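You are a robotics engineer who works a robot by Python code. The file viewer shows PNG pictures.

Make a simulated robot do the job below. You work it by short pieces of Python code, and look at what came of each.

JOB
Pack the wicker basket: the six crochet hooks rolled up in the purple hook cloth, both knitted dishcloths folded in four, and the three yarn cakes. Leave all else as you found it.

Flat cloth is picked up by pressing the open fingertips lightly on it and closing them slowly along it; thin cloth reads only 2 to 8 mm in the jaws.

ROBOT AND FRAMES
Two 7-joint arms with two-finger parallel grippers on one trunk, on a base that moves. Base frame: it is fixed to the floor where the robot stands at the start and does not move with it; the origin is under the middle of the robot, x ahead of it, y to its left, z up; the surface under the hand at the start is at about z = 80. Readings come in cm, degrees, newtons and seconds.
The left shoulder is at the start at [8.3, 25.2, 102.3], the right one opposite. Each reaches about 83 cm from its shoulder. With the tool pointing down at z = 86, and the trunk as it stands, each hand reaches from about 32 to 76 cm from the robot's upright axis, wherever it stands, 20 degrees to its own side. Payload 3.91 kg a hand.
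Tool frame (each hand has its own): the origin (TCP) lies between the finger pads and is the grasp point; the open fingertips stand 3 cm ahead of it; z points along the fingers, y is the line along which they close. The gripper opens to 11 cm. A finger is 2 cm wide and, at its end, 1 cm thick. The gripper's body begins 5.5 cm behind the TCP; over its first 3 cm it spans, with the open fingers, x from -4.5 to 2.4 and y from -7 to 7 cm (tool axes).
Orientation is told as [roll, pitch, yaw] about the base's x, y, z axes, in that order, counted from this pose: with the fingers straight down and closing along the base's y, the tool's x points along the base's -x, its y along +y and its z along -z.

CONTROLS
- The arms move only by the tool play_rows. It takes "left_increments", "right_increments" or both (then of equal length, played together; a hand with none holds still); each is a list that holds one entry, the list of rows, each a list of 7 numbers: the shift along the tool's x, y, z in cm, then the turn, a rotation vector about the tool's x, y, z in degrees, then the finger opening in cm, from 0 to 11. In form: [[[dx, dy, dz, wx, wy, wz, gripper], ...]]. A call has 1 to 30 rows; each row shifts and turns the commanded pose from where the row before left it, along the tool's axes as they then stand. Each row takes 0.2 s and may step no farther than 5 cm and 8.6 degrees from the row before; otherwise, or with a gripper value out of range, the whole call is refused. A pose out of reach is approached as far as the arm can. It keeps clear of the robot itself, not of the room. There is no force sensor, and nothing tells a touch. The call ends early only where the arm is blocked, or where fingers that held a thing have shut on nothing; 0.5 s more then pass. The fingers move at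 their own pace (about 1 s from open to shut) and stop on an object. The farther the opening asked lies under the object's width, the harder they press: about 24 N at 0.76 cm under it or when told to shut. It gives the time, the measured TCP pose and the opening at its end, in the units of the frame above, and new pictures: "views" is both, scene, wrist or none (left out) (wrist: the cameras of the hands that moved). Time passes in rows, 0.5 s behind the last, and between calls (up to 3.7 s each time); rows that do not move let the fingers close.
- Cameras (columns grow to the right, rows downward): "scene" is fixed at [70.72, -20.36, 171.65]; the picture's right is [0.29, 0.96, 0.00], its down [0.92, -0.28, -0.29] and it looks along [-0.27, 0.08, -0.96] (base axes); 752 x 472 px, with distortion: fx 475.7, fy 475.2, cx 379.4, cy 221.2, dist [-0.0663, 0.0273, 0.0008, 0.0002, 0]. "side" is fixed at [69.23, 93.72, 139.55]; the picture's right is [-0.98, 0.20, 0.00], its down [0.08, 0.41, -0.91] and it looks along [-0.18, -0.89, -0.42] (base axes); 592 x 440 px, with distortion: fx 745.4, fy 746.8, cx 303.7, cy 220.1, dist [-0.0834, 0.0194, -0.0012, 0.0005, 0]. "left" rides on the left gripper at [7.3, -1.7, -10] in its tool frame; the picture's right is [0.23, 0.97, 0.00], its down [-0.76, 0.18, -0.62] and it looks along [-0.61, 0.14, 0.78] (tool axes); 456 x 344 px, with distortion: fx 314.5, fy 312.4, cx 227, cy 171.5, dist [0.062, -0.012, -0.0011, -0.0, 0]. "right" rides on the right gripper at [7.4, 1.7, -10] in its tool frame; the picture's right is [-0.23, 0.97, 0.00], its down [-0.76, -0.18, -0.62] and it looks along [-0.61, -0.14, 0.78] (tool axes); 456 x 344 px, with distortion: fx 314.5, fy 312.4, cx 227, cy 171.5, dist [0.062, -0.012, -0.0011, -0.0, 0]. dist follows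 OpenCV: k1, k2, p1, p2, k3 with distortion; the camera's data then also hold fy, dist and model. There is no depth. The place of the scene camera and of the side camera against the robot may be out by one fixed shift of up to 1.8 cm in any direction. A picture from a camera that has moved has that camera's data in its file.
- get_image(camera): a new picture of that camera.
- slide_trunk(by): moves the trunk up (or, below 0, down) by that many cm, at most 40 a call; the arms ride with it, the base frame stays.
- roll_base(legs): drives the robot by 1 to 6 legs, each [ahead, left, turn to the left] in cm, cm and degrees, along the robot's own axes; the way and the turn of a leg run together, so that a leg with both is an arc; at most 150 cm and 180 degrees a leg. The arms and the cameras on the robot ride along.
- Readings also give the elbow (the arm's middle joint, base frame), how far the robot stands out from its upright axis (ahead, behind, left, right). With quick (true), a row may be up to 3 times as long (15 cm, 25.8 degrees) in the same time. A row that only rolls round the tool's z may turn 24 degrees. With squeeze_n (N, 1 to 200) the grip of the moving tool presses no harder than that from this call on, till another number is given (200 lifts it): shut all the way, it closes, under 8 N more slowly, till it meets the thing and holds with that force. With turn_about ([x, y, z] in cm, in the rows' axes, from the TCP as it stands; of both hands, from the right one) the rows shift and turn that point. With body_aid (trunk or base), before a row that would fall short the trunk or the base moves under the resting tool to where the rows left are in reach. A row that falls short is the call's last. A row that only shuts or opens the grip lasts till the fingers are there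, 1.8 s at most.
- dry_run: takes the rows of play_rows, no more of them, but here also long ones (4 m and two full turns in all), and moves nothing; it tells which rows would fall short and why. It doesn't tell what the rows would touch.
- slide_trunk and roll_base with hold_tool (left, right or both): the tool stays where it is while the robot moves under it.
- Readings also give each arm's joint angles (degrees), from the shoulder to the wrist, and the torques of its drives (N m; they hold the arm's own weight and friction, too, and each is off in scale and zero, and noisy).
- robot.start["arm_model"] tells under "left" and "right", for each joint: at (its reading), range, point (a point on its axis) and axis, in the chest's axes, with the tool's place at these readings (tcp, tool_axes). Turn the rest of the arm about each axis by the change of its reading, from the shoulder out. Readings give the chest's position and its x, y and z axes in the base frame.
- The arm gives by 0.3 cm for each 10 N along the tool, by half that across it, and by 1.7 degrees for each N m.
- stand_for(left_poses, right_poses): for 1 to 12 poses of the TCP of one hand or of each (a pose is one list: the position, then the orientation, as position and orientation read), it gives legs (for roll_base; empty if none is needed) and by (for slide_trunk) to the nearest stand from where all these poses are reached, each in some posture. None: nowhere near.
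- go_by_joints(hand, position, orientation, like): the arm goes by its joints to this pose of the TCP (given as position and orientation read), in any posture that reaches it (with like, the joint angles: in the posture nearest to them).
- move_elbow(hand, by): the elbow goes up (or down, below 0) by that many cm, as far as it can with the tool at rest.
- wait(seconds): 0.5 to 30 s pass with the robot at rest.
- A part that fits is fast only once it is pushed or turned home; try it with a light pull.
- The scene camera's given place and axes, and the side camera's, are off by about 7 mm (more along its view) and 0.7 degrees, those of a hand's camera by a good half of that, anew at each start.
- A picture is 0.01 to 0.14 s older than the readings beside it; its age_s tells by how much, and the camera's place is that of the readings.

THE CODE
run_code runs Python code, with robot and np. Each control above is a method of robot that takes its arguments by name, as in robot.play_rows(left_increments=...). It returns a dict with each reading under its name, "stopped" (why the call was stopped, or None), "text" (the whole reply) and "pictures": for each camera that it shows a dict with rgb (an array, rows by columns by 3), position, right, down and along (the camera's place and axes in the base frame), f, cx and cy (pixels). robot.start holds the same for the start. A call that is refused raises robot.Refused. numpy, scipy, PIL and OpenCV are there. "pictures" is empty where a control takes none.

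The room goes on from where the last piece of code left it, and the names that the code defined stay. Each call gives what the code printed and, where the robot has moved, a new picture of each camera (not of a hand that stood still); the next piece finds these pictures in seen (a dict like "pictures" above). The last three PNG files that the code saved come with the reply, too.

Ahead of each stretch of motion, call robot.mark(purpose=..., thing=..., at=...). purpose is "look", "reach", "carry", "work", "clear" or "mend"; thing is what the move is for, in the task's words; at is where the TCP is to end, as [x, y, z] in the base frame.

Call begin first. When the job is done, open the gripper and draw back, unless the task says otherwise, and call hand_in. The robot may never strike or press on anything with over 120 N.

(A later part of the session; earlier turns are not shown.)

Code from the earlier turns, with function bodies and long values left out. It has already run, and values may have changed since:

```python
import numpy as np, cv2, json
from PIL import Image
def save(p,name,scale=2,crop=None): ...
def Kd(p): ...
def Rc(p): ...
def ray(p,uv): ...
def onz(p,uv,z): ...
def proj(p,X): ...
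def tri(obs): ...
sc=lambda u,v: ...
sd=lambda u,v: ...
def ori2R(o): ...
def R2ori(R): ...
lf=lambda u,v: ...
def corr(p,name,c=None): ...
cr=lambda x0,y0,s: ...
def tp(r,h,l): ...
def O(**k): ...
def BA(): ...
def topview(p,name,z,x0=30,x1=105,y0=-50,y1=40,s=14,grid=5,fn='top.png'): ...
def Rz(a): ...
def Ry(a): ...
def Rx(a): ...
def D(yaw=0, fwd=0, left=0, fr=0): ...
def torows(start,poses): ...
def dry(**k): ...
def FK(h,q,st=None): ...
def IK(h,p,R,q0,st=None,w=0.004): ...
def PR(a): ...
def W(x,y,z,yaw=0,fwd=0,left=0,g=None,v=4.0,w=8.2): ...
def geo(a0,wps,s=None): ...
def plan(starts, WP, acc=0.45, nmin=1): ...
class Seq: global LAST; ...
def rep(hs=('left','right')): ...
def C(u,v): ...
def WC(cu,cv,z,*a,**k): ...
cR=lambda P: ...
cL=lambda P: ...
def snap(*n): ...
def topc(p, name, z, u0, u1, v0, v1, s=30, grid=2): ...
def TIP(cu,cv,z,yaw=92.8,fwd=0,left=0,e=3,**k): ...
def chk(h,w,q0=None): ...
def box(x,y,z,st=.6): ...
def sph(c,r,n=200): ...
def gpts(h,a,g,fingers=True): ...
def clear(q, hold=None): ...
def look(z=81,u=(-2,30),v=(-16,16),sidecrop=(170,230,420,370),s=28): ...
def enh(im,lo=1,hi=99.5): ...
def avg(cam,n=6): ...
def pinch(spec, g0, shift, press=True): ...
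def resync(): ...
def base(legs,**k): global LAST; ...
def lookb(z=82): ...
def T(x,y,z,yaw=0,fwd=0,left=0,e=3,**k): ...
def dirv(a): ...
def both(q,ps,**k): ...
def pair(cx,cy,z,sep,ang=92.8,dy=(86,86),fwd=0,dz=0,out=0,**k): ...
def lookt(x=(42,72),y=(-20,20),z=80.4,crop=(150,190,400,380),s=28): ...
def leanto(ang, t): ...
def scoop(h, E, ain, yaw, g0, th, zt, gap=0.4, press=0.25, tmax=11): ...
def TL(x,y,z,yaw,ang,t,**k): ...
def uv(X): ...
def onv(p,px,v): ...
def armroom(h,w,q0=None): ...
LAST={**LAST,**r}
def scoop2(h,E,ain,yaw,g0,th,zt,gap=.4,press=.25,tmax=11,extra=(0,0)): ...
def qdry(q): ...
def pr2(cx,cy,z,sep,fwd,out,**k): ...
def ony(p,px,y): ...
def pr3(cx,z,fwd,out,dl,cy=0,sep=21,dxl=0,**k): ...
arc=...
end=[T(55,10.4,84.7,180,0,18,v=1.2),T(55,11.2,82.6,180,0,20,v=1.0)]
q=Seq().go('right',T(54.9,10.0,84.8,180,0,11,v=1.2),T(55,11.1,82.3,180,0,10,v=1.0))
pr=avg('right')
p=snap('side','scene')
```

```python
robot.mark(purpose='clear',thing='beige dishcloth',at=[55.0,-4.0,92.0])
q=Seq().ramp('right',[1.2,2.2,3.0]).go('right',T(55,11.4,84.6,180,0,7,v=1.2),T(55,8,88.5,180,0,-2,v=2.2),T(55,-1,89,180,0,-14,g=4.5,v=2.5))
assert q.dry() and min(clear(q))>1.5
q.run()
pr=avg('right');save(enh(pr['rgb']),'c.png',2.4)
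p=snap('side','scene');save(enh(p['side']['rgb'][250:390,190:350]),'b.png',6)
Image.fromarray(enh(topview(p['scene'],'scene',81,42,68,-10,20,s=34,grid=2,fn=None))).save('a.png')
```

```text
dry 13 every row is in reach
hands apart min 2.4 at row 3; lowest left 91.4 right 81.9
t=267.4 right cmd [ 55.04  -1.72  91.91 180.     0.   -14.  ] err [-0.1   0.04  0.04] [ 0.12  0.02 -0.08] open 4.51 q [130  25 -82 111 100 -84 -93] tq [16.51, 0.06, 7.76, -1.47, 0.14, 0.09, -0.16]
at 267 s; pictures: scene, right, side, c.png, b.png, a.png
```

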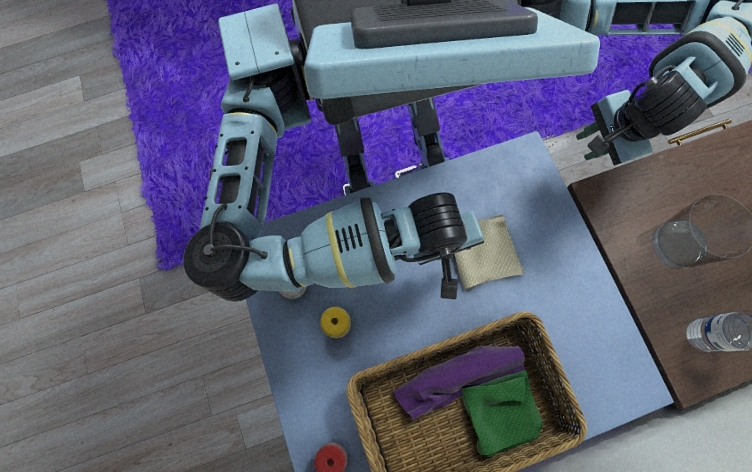

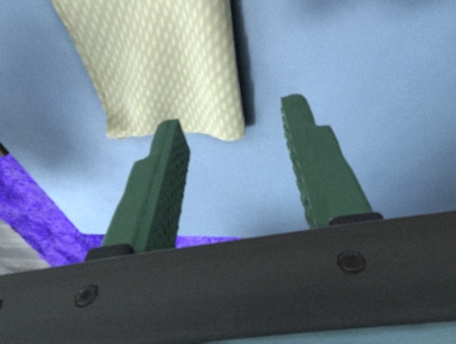

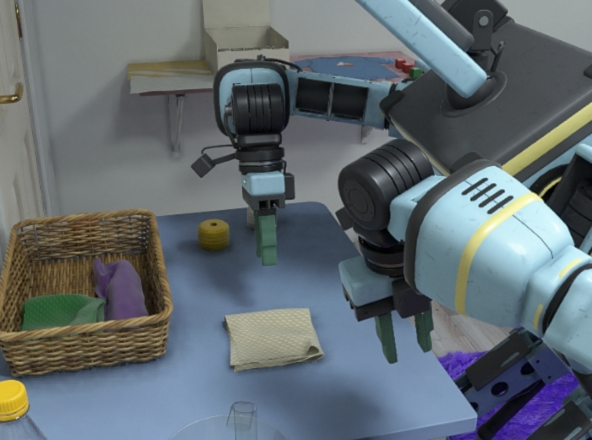

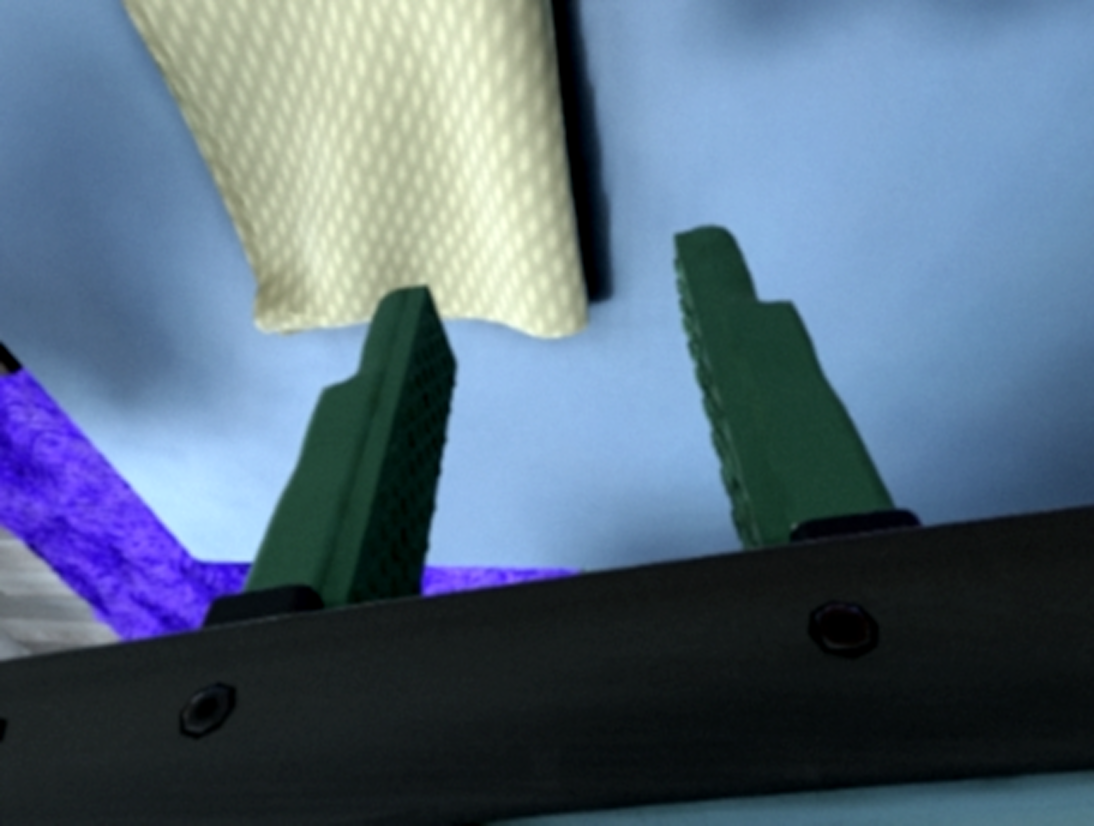

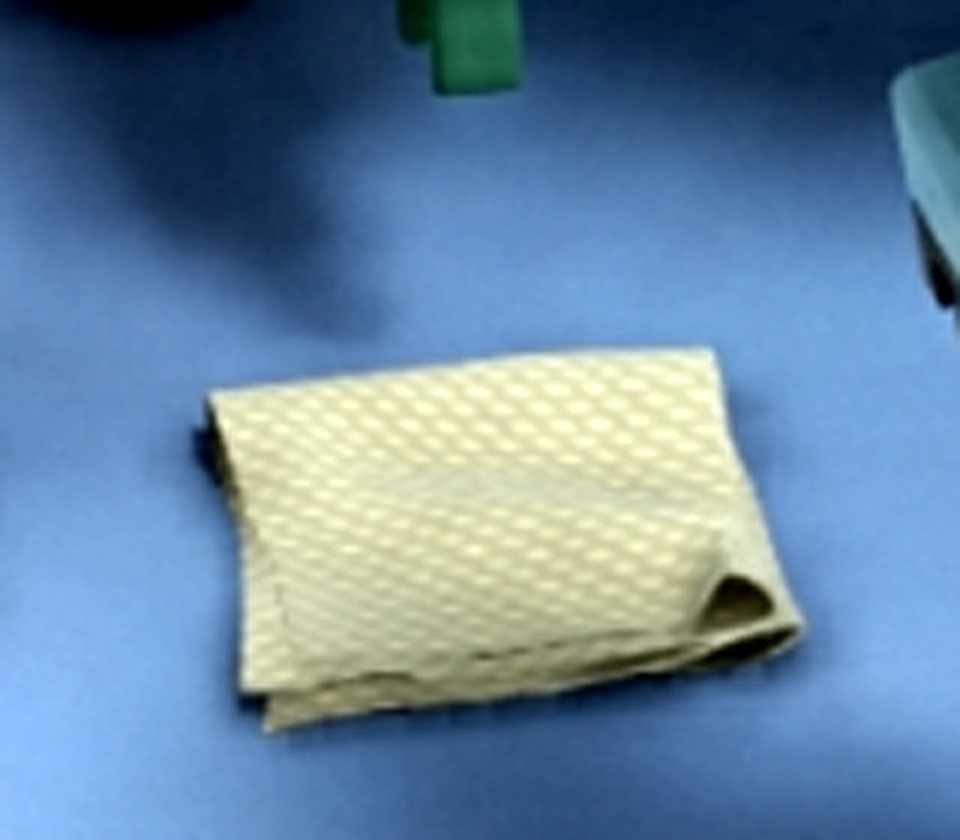

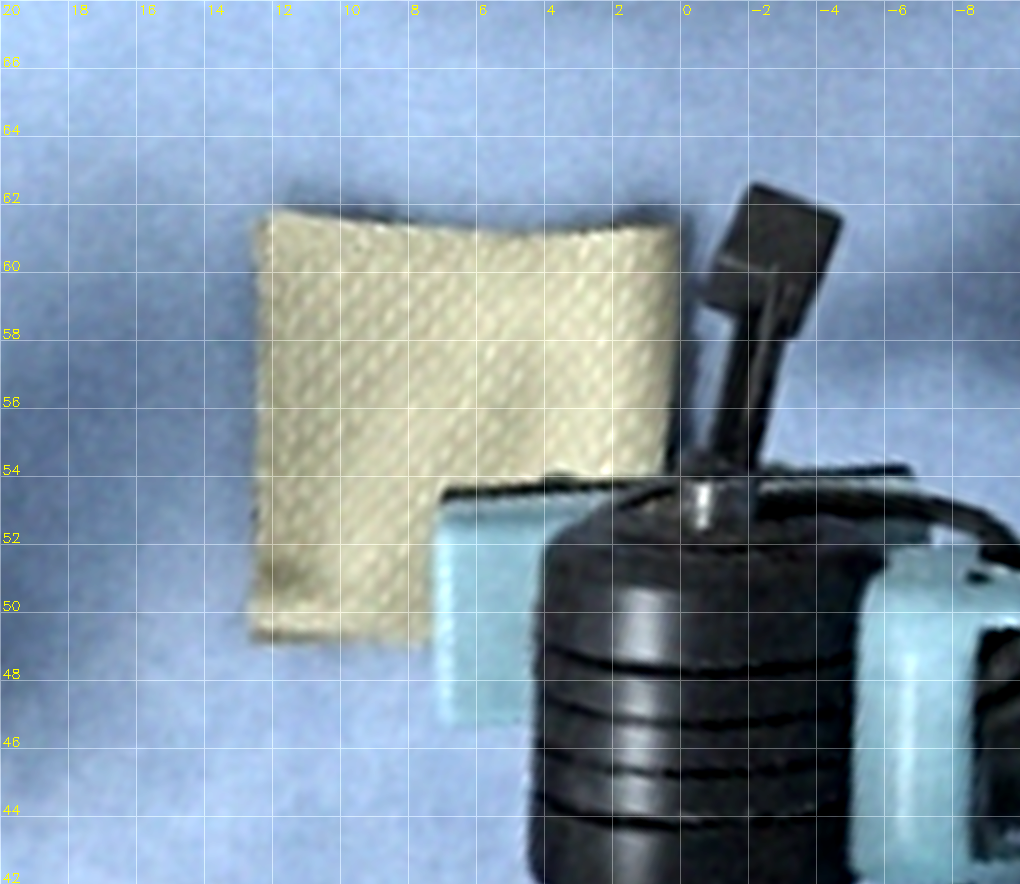

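```python
ps={k:avg(k,6) for k in ['side','scene']};S=corr(ps['side'],'side');Sc=corr(ps['scene'],'scene');Rw=corr(pr,'right')
print('fold top far',tri([(S,(224.7,315.3)),(Sc,proj(Sc,[61.3,.2,81])[0])]),'fold top near',tri([(S,(308.5,308)),(Rw,(243,137))]))
for px in [(230,0),(236,60),(243,125)]: print(onz(Rw,px,81.3).round(2))
up,w0,rows=scoop2('right',(55.3,0.1),90,180,3.7,.72,80.08,gap=.7,press=.15,tmax=30)
print(w0['a'],rows[-1])
up['a'][2]+=1.6
q=Seq().go('right',up,w0)
assert q.dry() and min(clear(q))>1
robot.mark(purpose='reach',thing='beige dishcloth',at=w0['a'][:3].round(1).tolist())
q.run()
pr=avg('right');save(enh(pr['rgb']),'c.png',2.4)
p=snap('side');save(enh(p['side']['rgb'][250:390,190:350]),'b.png',6)
```

```text
fold top far (array([61.28,  0.16, 81.21]), [0.04, 0.04]) fold top near (array([49.03,  1.32, 81.64]), [0.17, 0.17])
[58.41  0.35 81.3 ]
[54.99  0.72 81.3 ]
[50.09  1.21 81.3 ]
[ 55.3    0.78  83.3  180.    -0.44  -9.08] (array([ 55.31,   1.4 ,  83.1 , 180.  ,  -1.42, -28.95]), 0.0)
dry 9 every row is in reach
hands apart min 16.8 at row 2; lowest left 91.4 right 79.9
t=269.5 right cmd [ 55.3    0.78  83.3  180.    -0.44  -9.08] err [0.01 0.05 0.2 ] [ 0.21  0.   -0.04] open 3.69 q [125  18 -90 108  90 -81 -91] tq [16.1, -0.15, 7.29, -0.13, 0.08, 0.05, -0.07]
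at 269 s; pictures: scene, right, side, c.png, b.png
```

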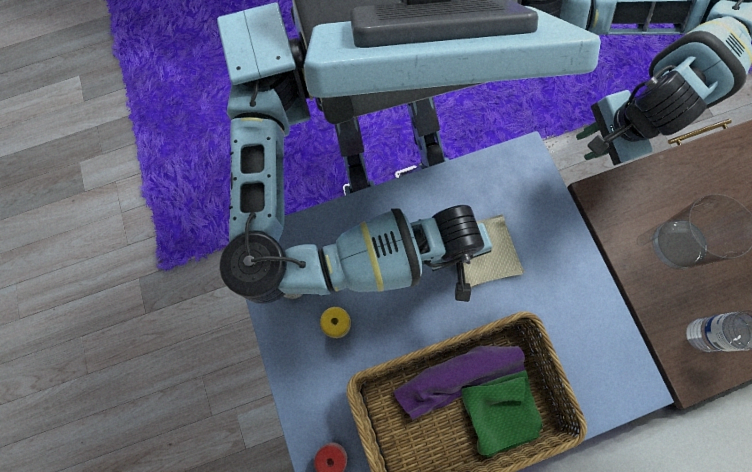

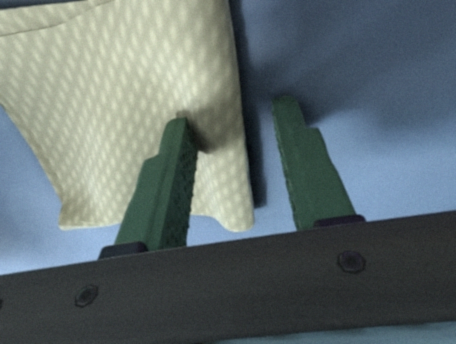

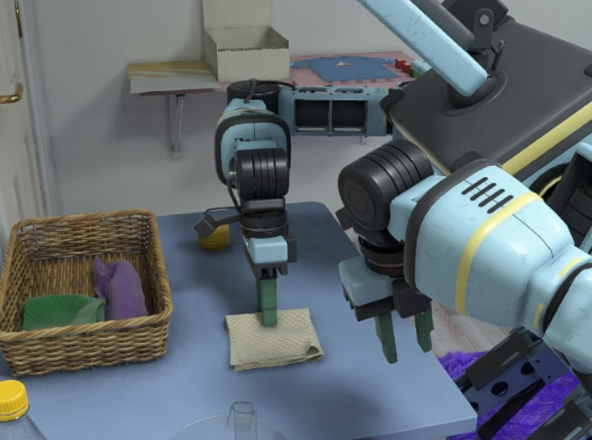

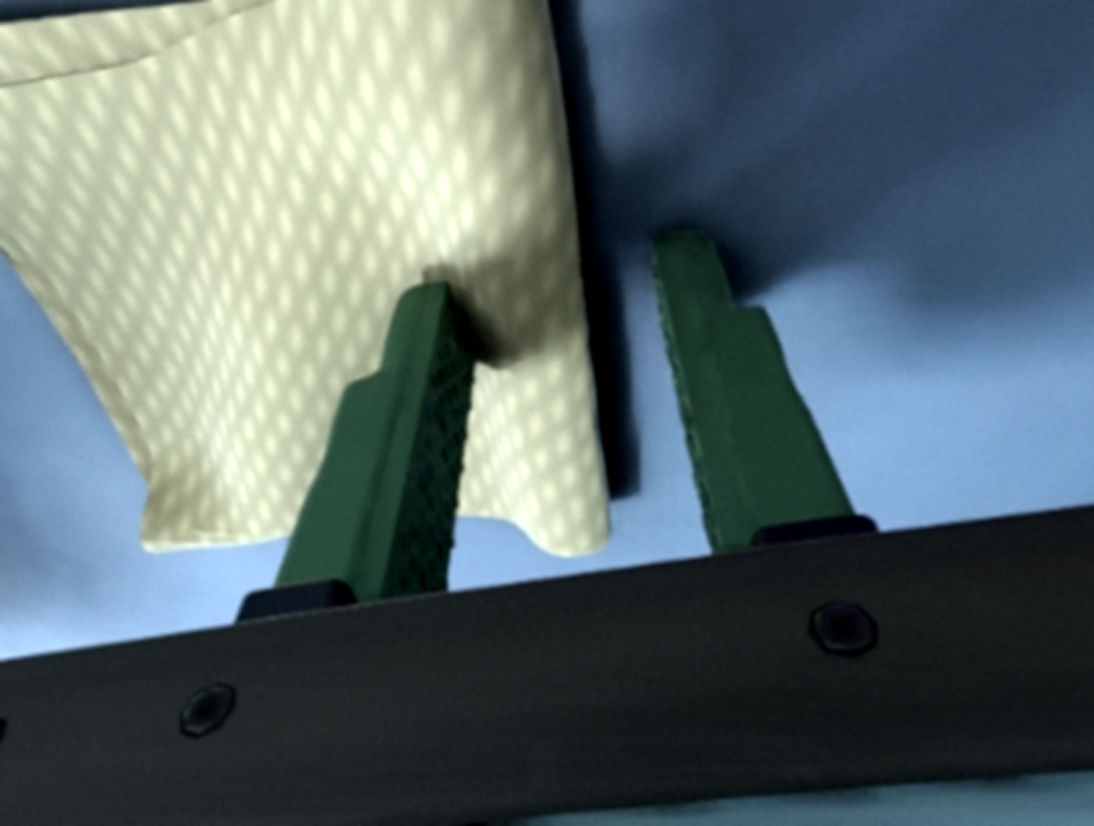

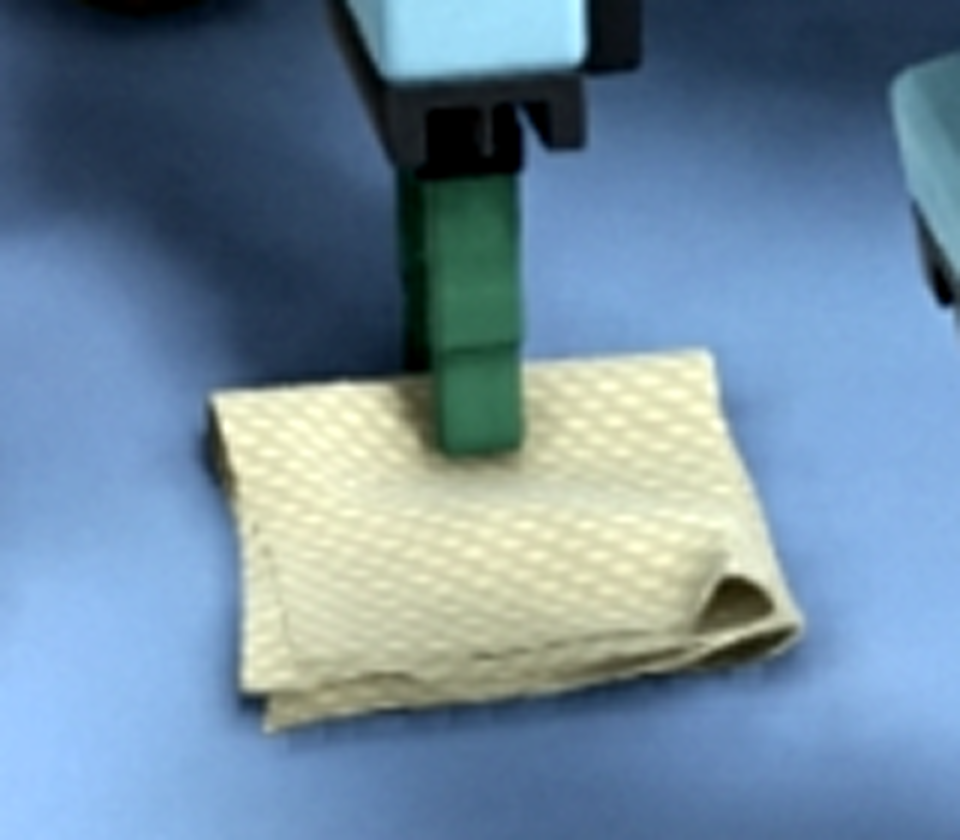

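```python
up,w0,rows=scoop2('right',(55.3,0.1),90,180,3.7,.52,80.17,gap=.7,press=.15,tmax=24)
q=Seq();q.r['right']=rows
q.run(squeeze_n=24)
assert LAST['right_opening']>0.1
robot.mark(purpose='carry',thing='beige dishcloth',at=[*C(46.5,-13).round(1).tolist(),86.0])
q=Seq().go('right',T(55.3,3.0,82.2,180,-1,-28,v=1.0),T(55.3,3.8,85,180,-1,-30,v=1.4))
assert q.dry()
q.run()
pr=avg('right');save(enh(pr['rgb']),'c.png',2.4)
p=snap('side');save(enh(p['side']['rgb'][250:390,190:350]),'b.png',6)
```

```text
t=271.8 right cmd [ 55.3    1.74  83.2  180.    -1.06 -21.78] err [-0.03 -0.05  0.24] [-0.    0.13  0.1 ] open 1.09 q [120  24 -87 111  88 -70 -93] tq [15.8, -1.11, 7.56, -0.2, -0.01, 0.62, -0.07]
dry 5 every row is in reach
t=273.2 right cmd [ 55.33   2.3   87.6  180.    -1.   -30.  ] err [-0.01  0.03  0.02] [ 0.09  0.   -0.08] open 1.05 q [120  27 -82 113  91 -67 -94] tq [16.01, -1.03, 8.55, -0.17, -0.07, 0.61, -0.12]
at 273 s; pictures: scene, right, side, c.png, b.png
```

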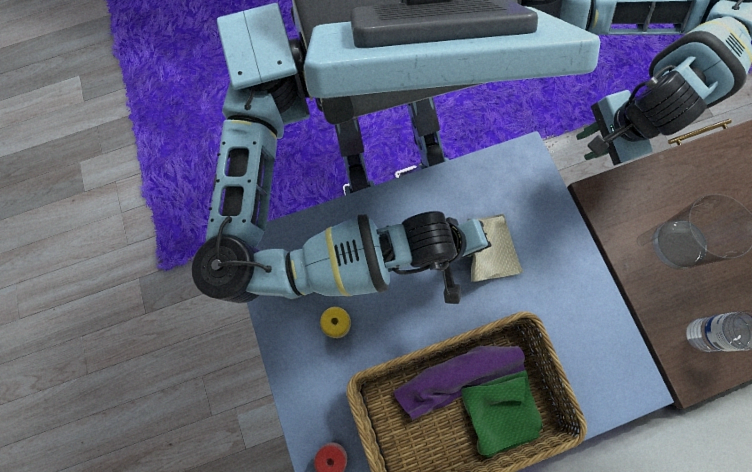

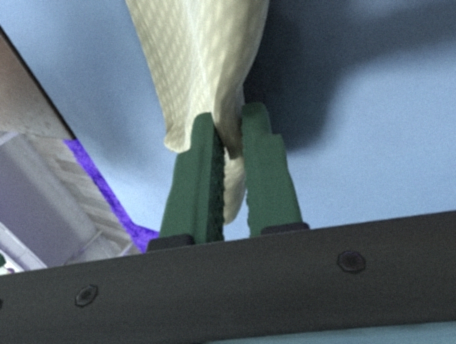

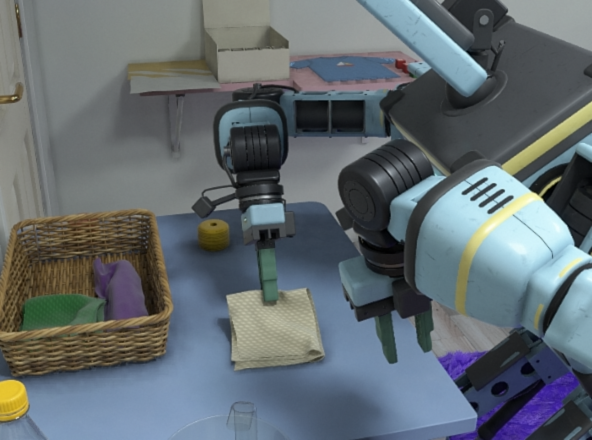

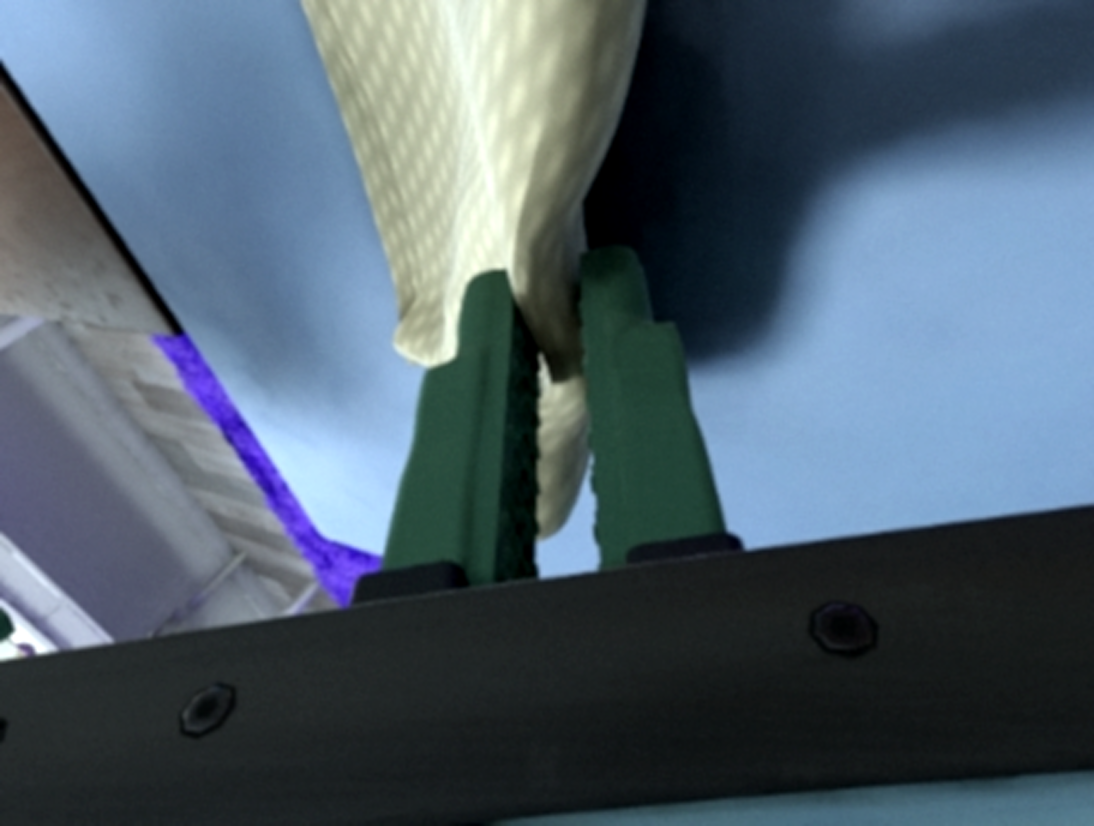

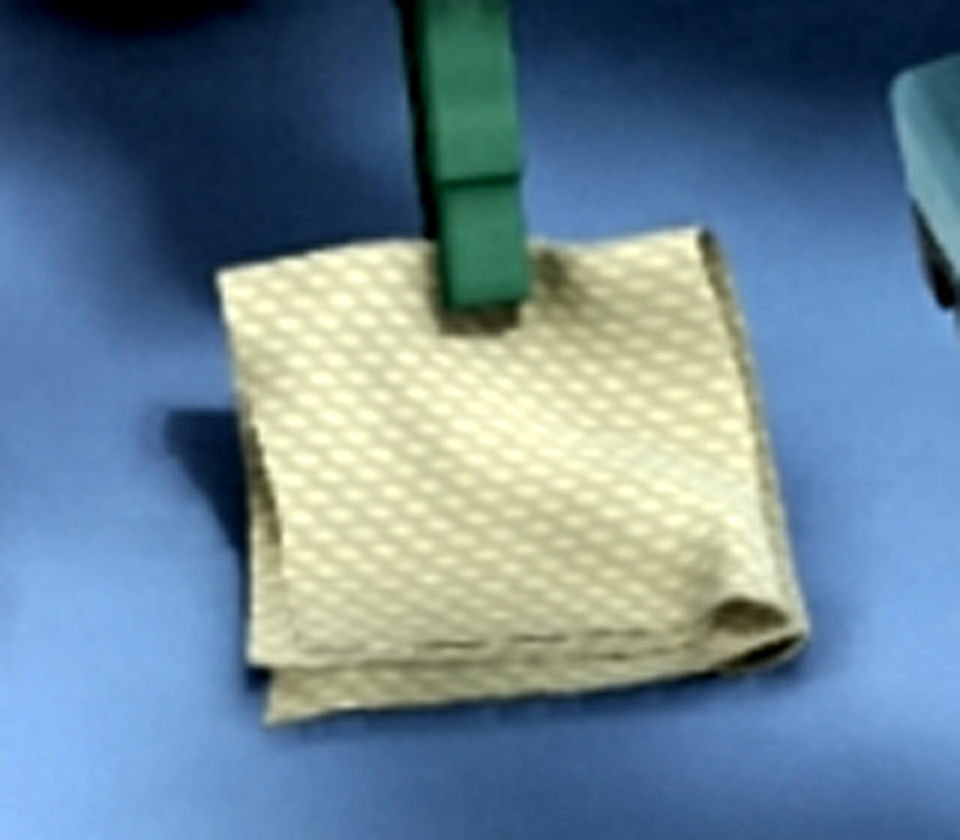

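```python
q=Seq().go('right',T(55.4,5.6,89,180,-1,-30,v=1.8),T(56,7,94,180.5,-1,-27,v=2.2),T(58,4,99.5,181,-2,-23,v=2.4),T(60,0,101.3,182,-3,-22,v=2.4))
assert q.dry() and min(clear(q))>1
q.run()
p=snap('side');save(enh(p['side']['rgb'][130:380,150:340]),'b.png',4)
assert LAST['right_opening']>0.1
r=base([[7.1,0,0]])
q=Seq().go('right',TIP(39,-1,101.4,182.5,-2,-21,v=3),TIP(45.9,-4.3,100.3,182.8,-1,-20,v=2.5))
assert q.dry() and min(clear(q))>1
q.run()
p=snap('side','scene','right')
save(enh(p['side']['rgb'][120:380,0:200]),'a.png',4);save(enh(p['right']['rgb']),'c.png',2)
```

```text
dry 11 every row is in reach
hands apart min 12.5 at row 5; lowest left 91.4 right 85.0
t=275.9 right cmd [ 59.91  -1.13 104.08 182.    -3.   -22.  ] err [-0.03  0.06  0.08] [ 0.06  0.   -0.15] open 1.05 q [ 138   23  -73   95  108  -88 -105] tq [17.58, 0.65, 8.14, -1.82, 0.08, 0.35, -0.07]
None [18.27, 0.57, 0.1] [24.77, 0.05, 103.24]
t=277.7 left cmd [51.11 29.33 94.89 92.69 12.06  5.29] err [0. 0. 0.] [ 0. -0.  0.] open 2.99 q [147  73 -92 132 -58 101 -23] tq [7.61, -4.94, 5.5, -1.59, 0.27, -0.36, 0.2]
t=277.7 right cmd [ 66.93  -0.98 104.2  181.94  -3.02 -22.06] err [0. 0. 0.] [-0.  0.  0.] open 1.05 q [ 138   23  -73   95  108  -88 -105] tq [17.23, 0.36, 7.76, -1.43, -0.06, 0.37, -0.1]
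dry 9 every row is in reach
hands apart min 20.7 at row 0; lowest left 91.4 right 99.8
t=280.0 right cmd [ 84.52 -10.03 103.12 182.8   -1.   -20.  ] err [ 0.02  0.03 -0.06] [ 0.1 -0.1 -0.2] open 1.05 q [ 137   13  -74   44  102 -100 -145] tq [21.48, -0.05, 5.2, 0.8, 0.19, 0.31, -0.03]
at 280 s; pictures: scene, right, left, side, b.png, a.png, c.png
```

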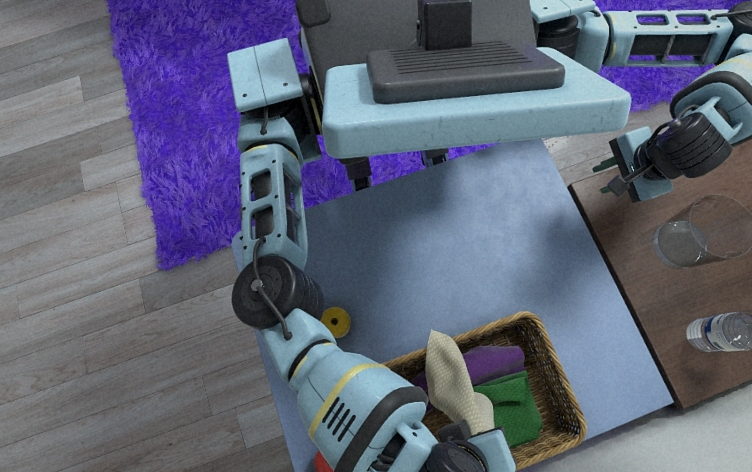

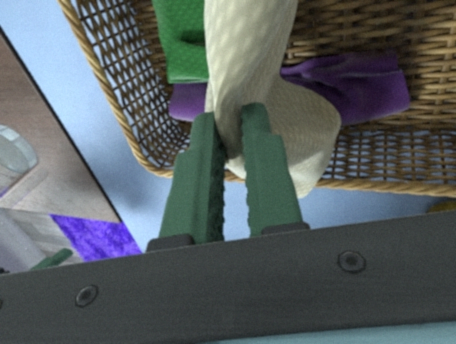

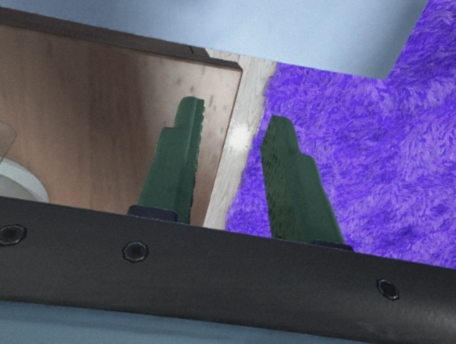

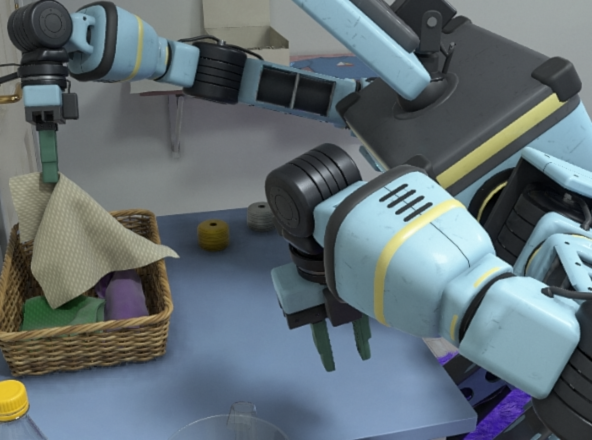

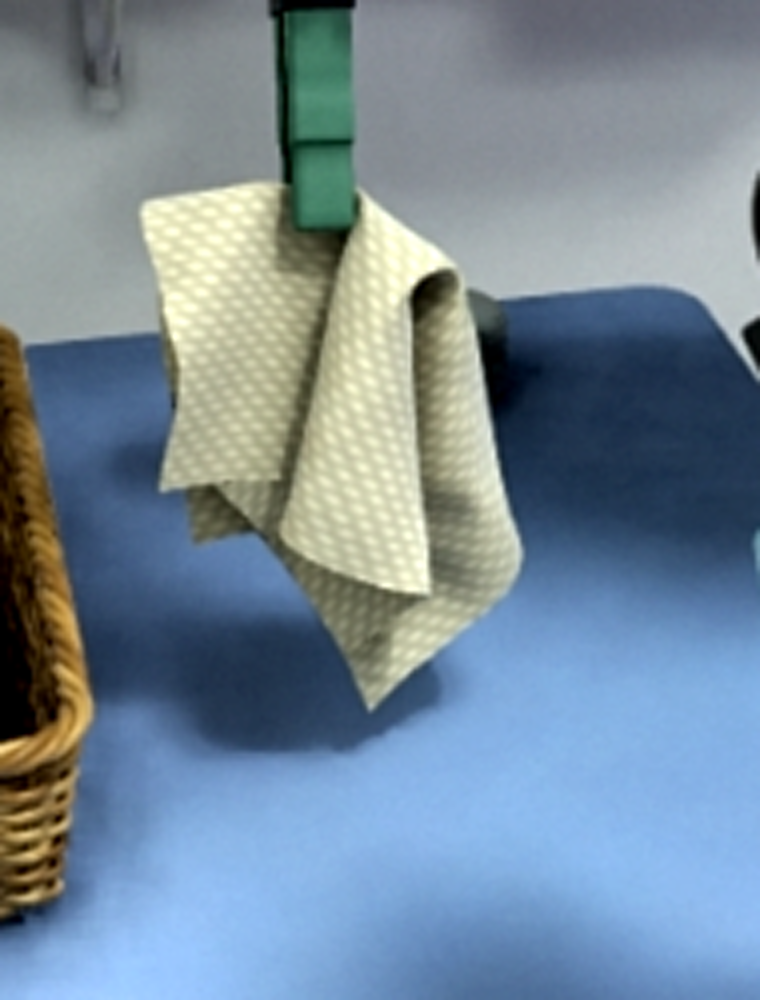

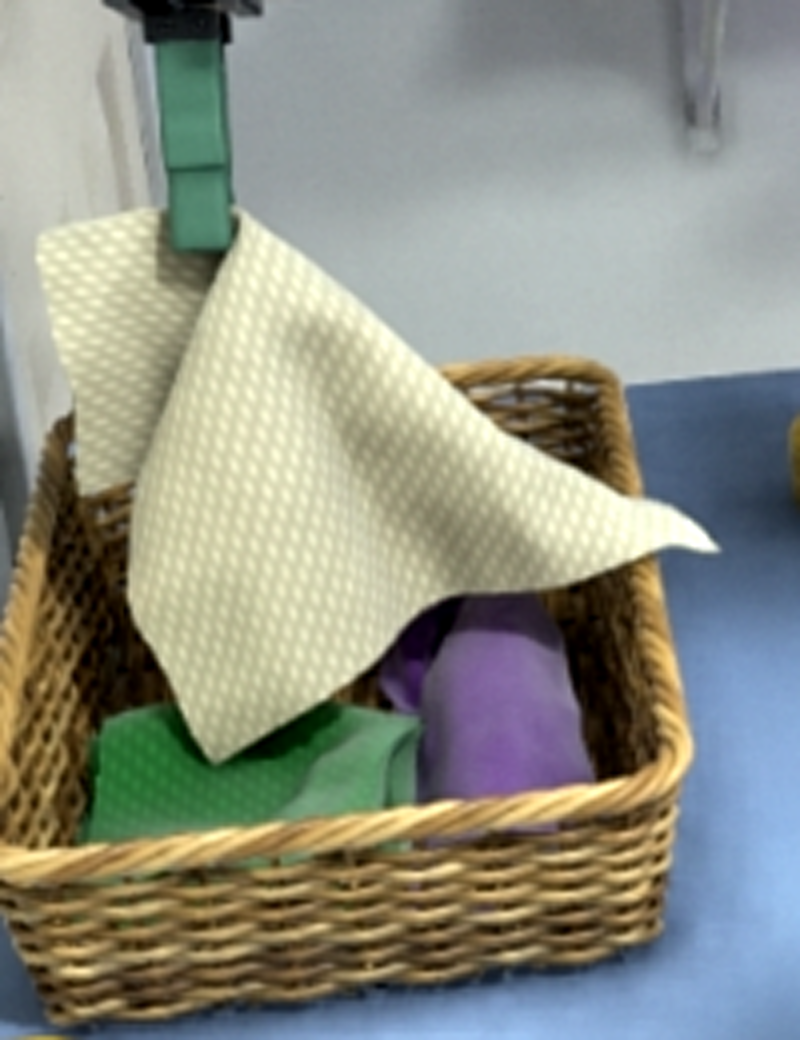

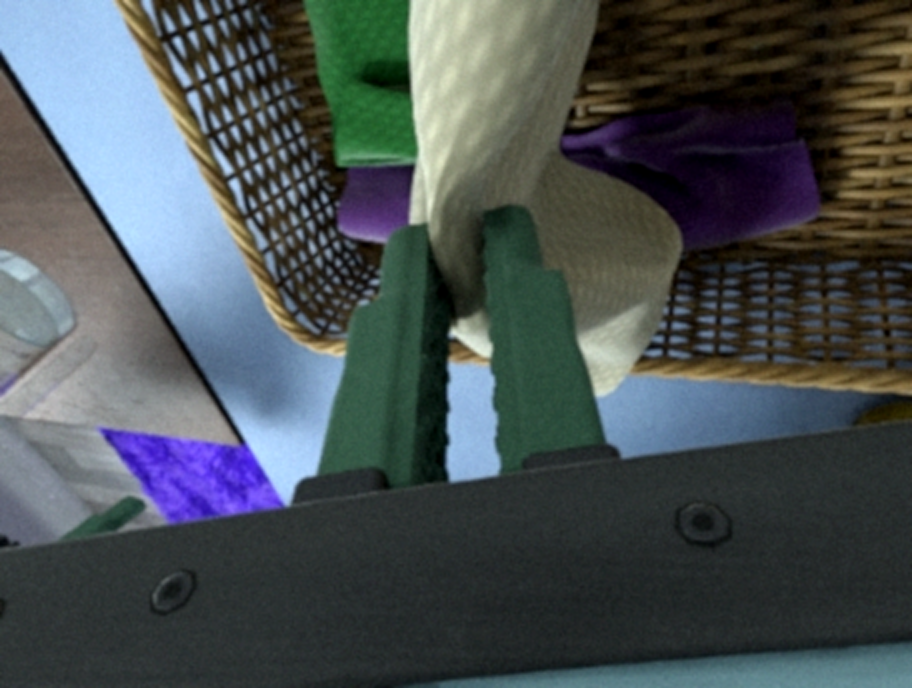

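```python
robot.mark(purpose='mend',thing='beige dishcloth',at=[45.0,-2.0,86.0])
q=Seq().go('right',T(81,-8,105,182,-5,-20,v=2),T(76,-5.5,108,181,-7,-20,v=2.2),T(71.5,-3,108,180,-7,-20,v=2.2))
assert q.dry() and min(clear(q))>1
q.run()
r=base([[-7.2,0,0]])
p=snap('side','scene','right')
save(enh(p['side']['rgb'][80:380,60:320]),'a.png',3.5);save(enh(p['right']['rgb']),'c.png',2)
```

```text
dry 10 every row is in reach
hands apart min 26.1 at row 9; lowest left 91.4 right 100.5
t=282.7 right cmd [ 71.21  -4.04 110.8  180.    -7.   -20.  ] err [ 0.02 -0.02  0.02] [-0.    0.04  0.15] open 1.05 q [ 144   21  -72   82  109  -96 -113] tq [17.14, 0.27, 7.04, -1.73, 0.07, 0.34, -0.12]
None [10.96, 0.01, 0.3] [17.57, 0.03, 103.31]
t=284.2 left cmd [43.93 29.34 94.85 92.59 12.07  5.27] err [0. 0. 0.] [ 0.  0. -0.] open 2.99 q [147  73 -92 132 -58 100 -23] tq [8.08, -4.32, 5.52, -1.59, 0.25, -0.24, 0.28]
t=284.2 right cmd [ 63.99  -4.08 110.8  180.15  -6.91 -20.02] err [0. 0. 0.] [-0. -0. -0.] open 1.05 q [ 144   21  -72   82  109  -96 -113] tq [17.38, 0.36, 7.34, -2.19, 0.12, 0.33, -0.1]
at 284 s; pictures: scene, right, left, side, a.png, c.png
```

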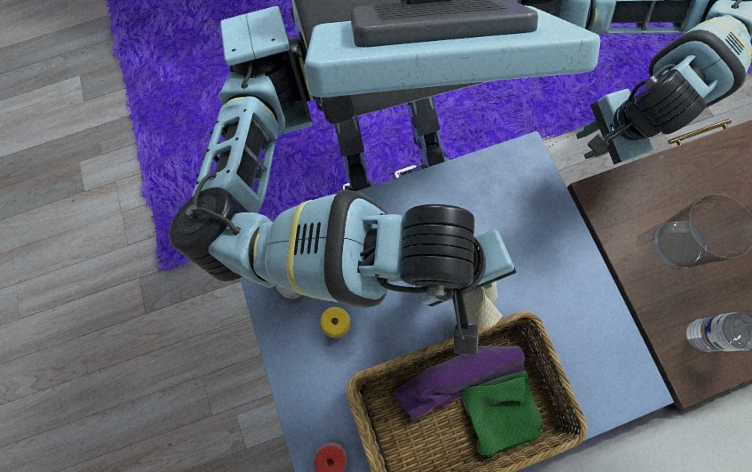

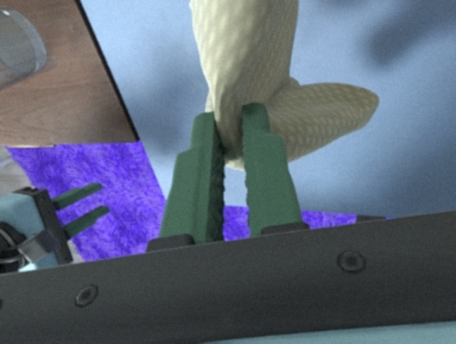

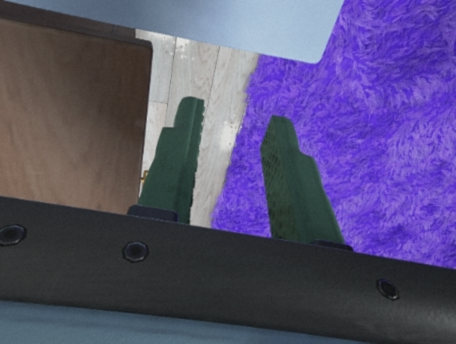

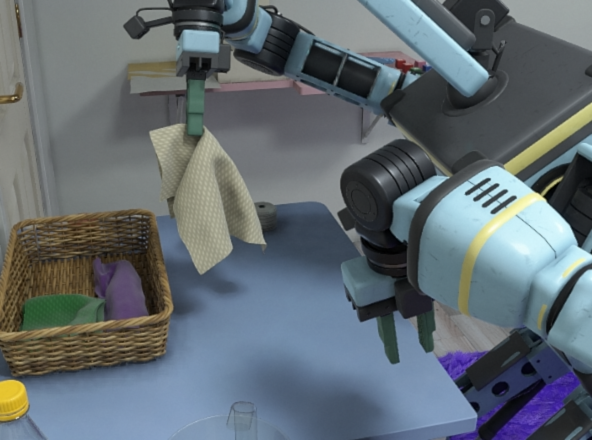

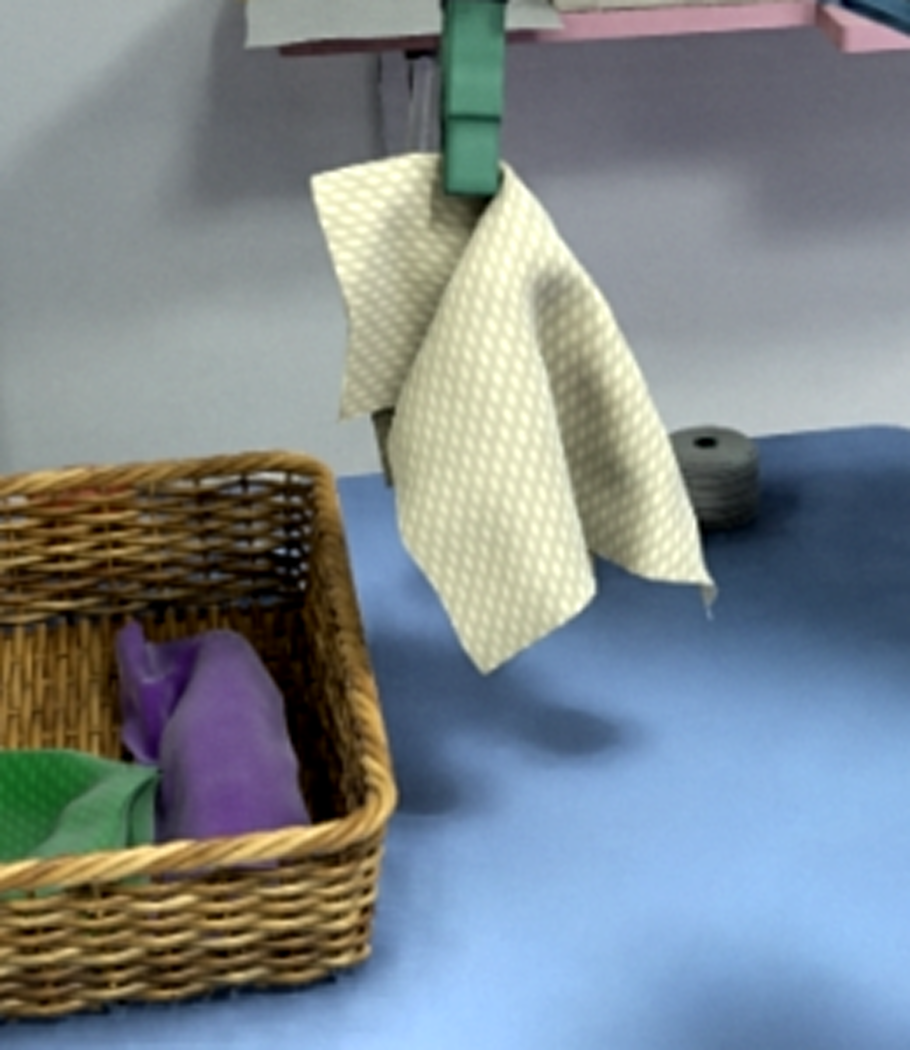

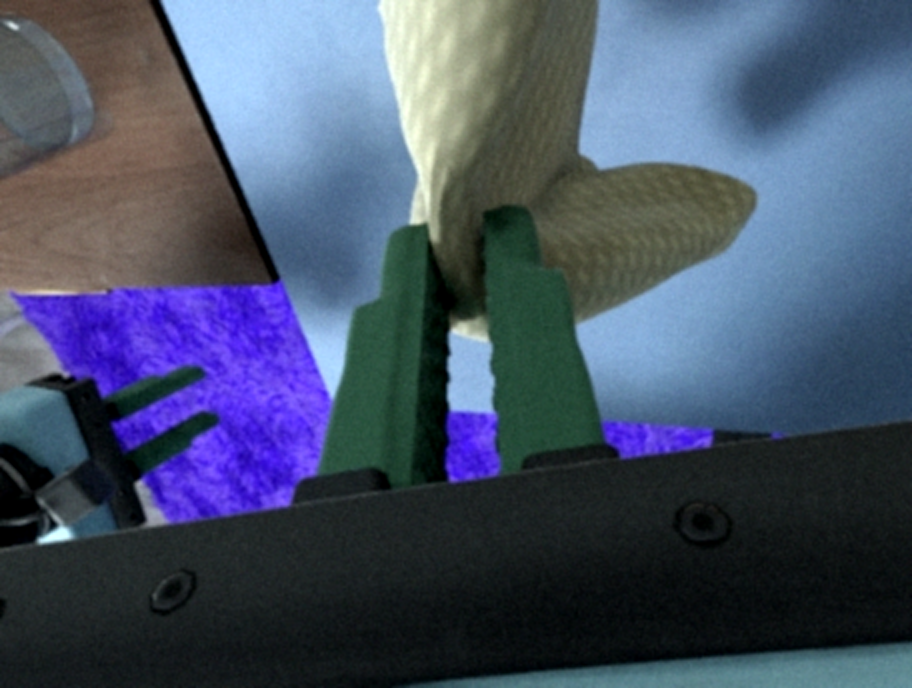

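```python
q=Seq().go('right',T(62.8,-1.5,102,180,-6,-14,v=2),T(58,-.5,96.5,180,-4,-8,v=2),T(51,0,91,180,0,-5,v=2),T(44,0,87,180,4,-5,v=2))
assert q.dry() and min(clear(q))>1
q.run()
p=lookt(x=(38,70))
pr=avg('right');save(enh(pr['rgb']),'c.png',2)
```

```text
dry 17 every row is in reach
hands apart min 15.3 at row 11; lowest left 91.3 right 86.8
t=292.1 right cmd [ 44.22  -0.25  89.98 180.     4.    -5.  ] err [-0.07  0.06 -0.04] [-0.1  -0.04 -0.1 ] open 1.05 q [133  17 -85 123 104 -86 -73] tq [13.83, 0.41, 7.09, -1.88, -0.04, 0.09, -0.15]
at 293 s; pictures: scene, right, side, b.png, a.png, c.png
```

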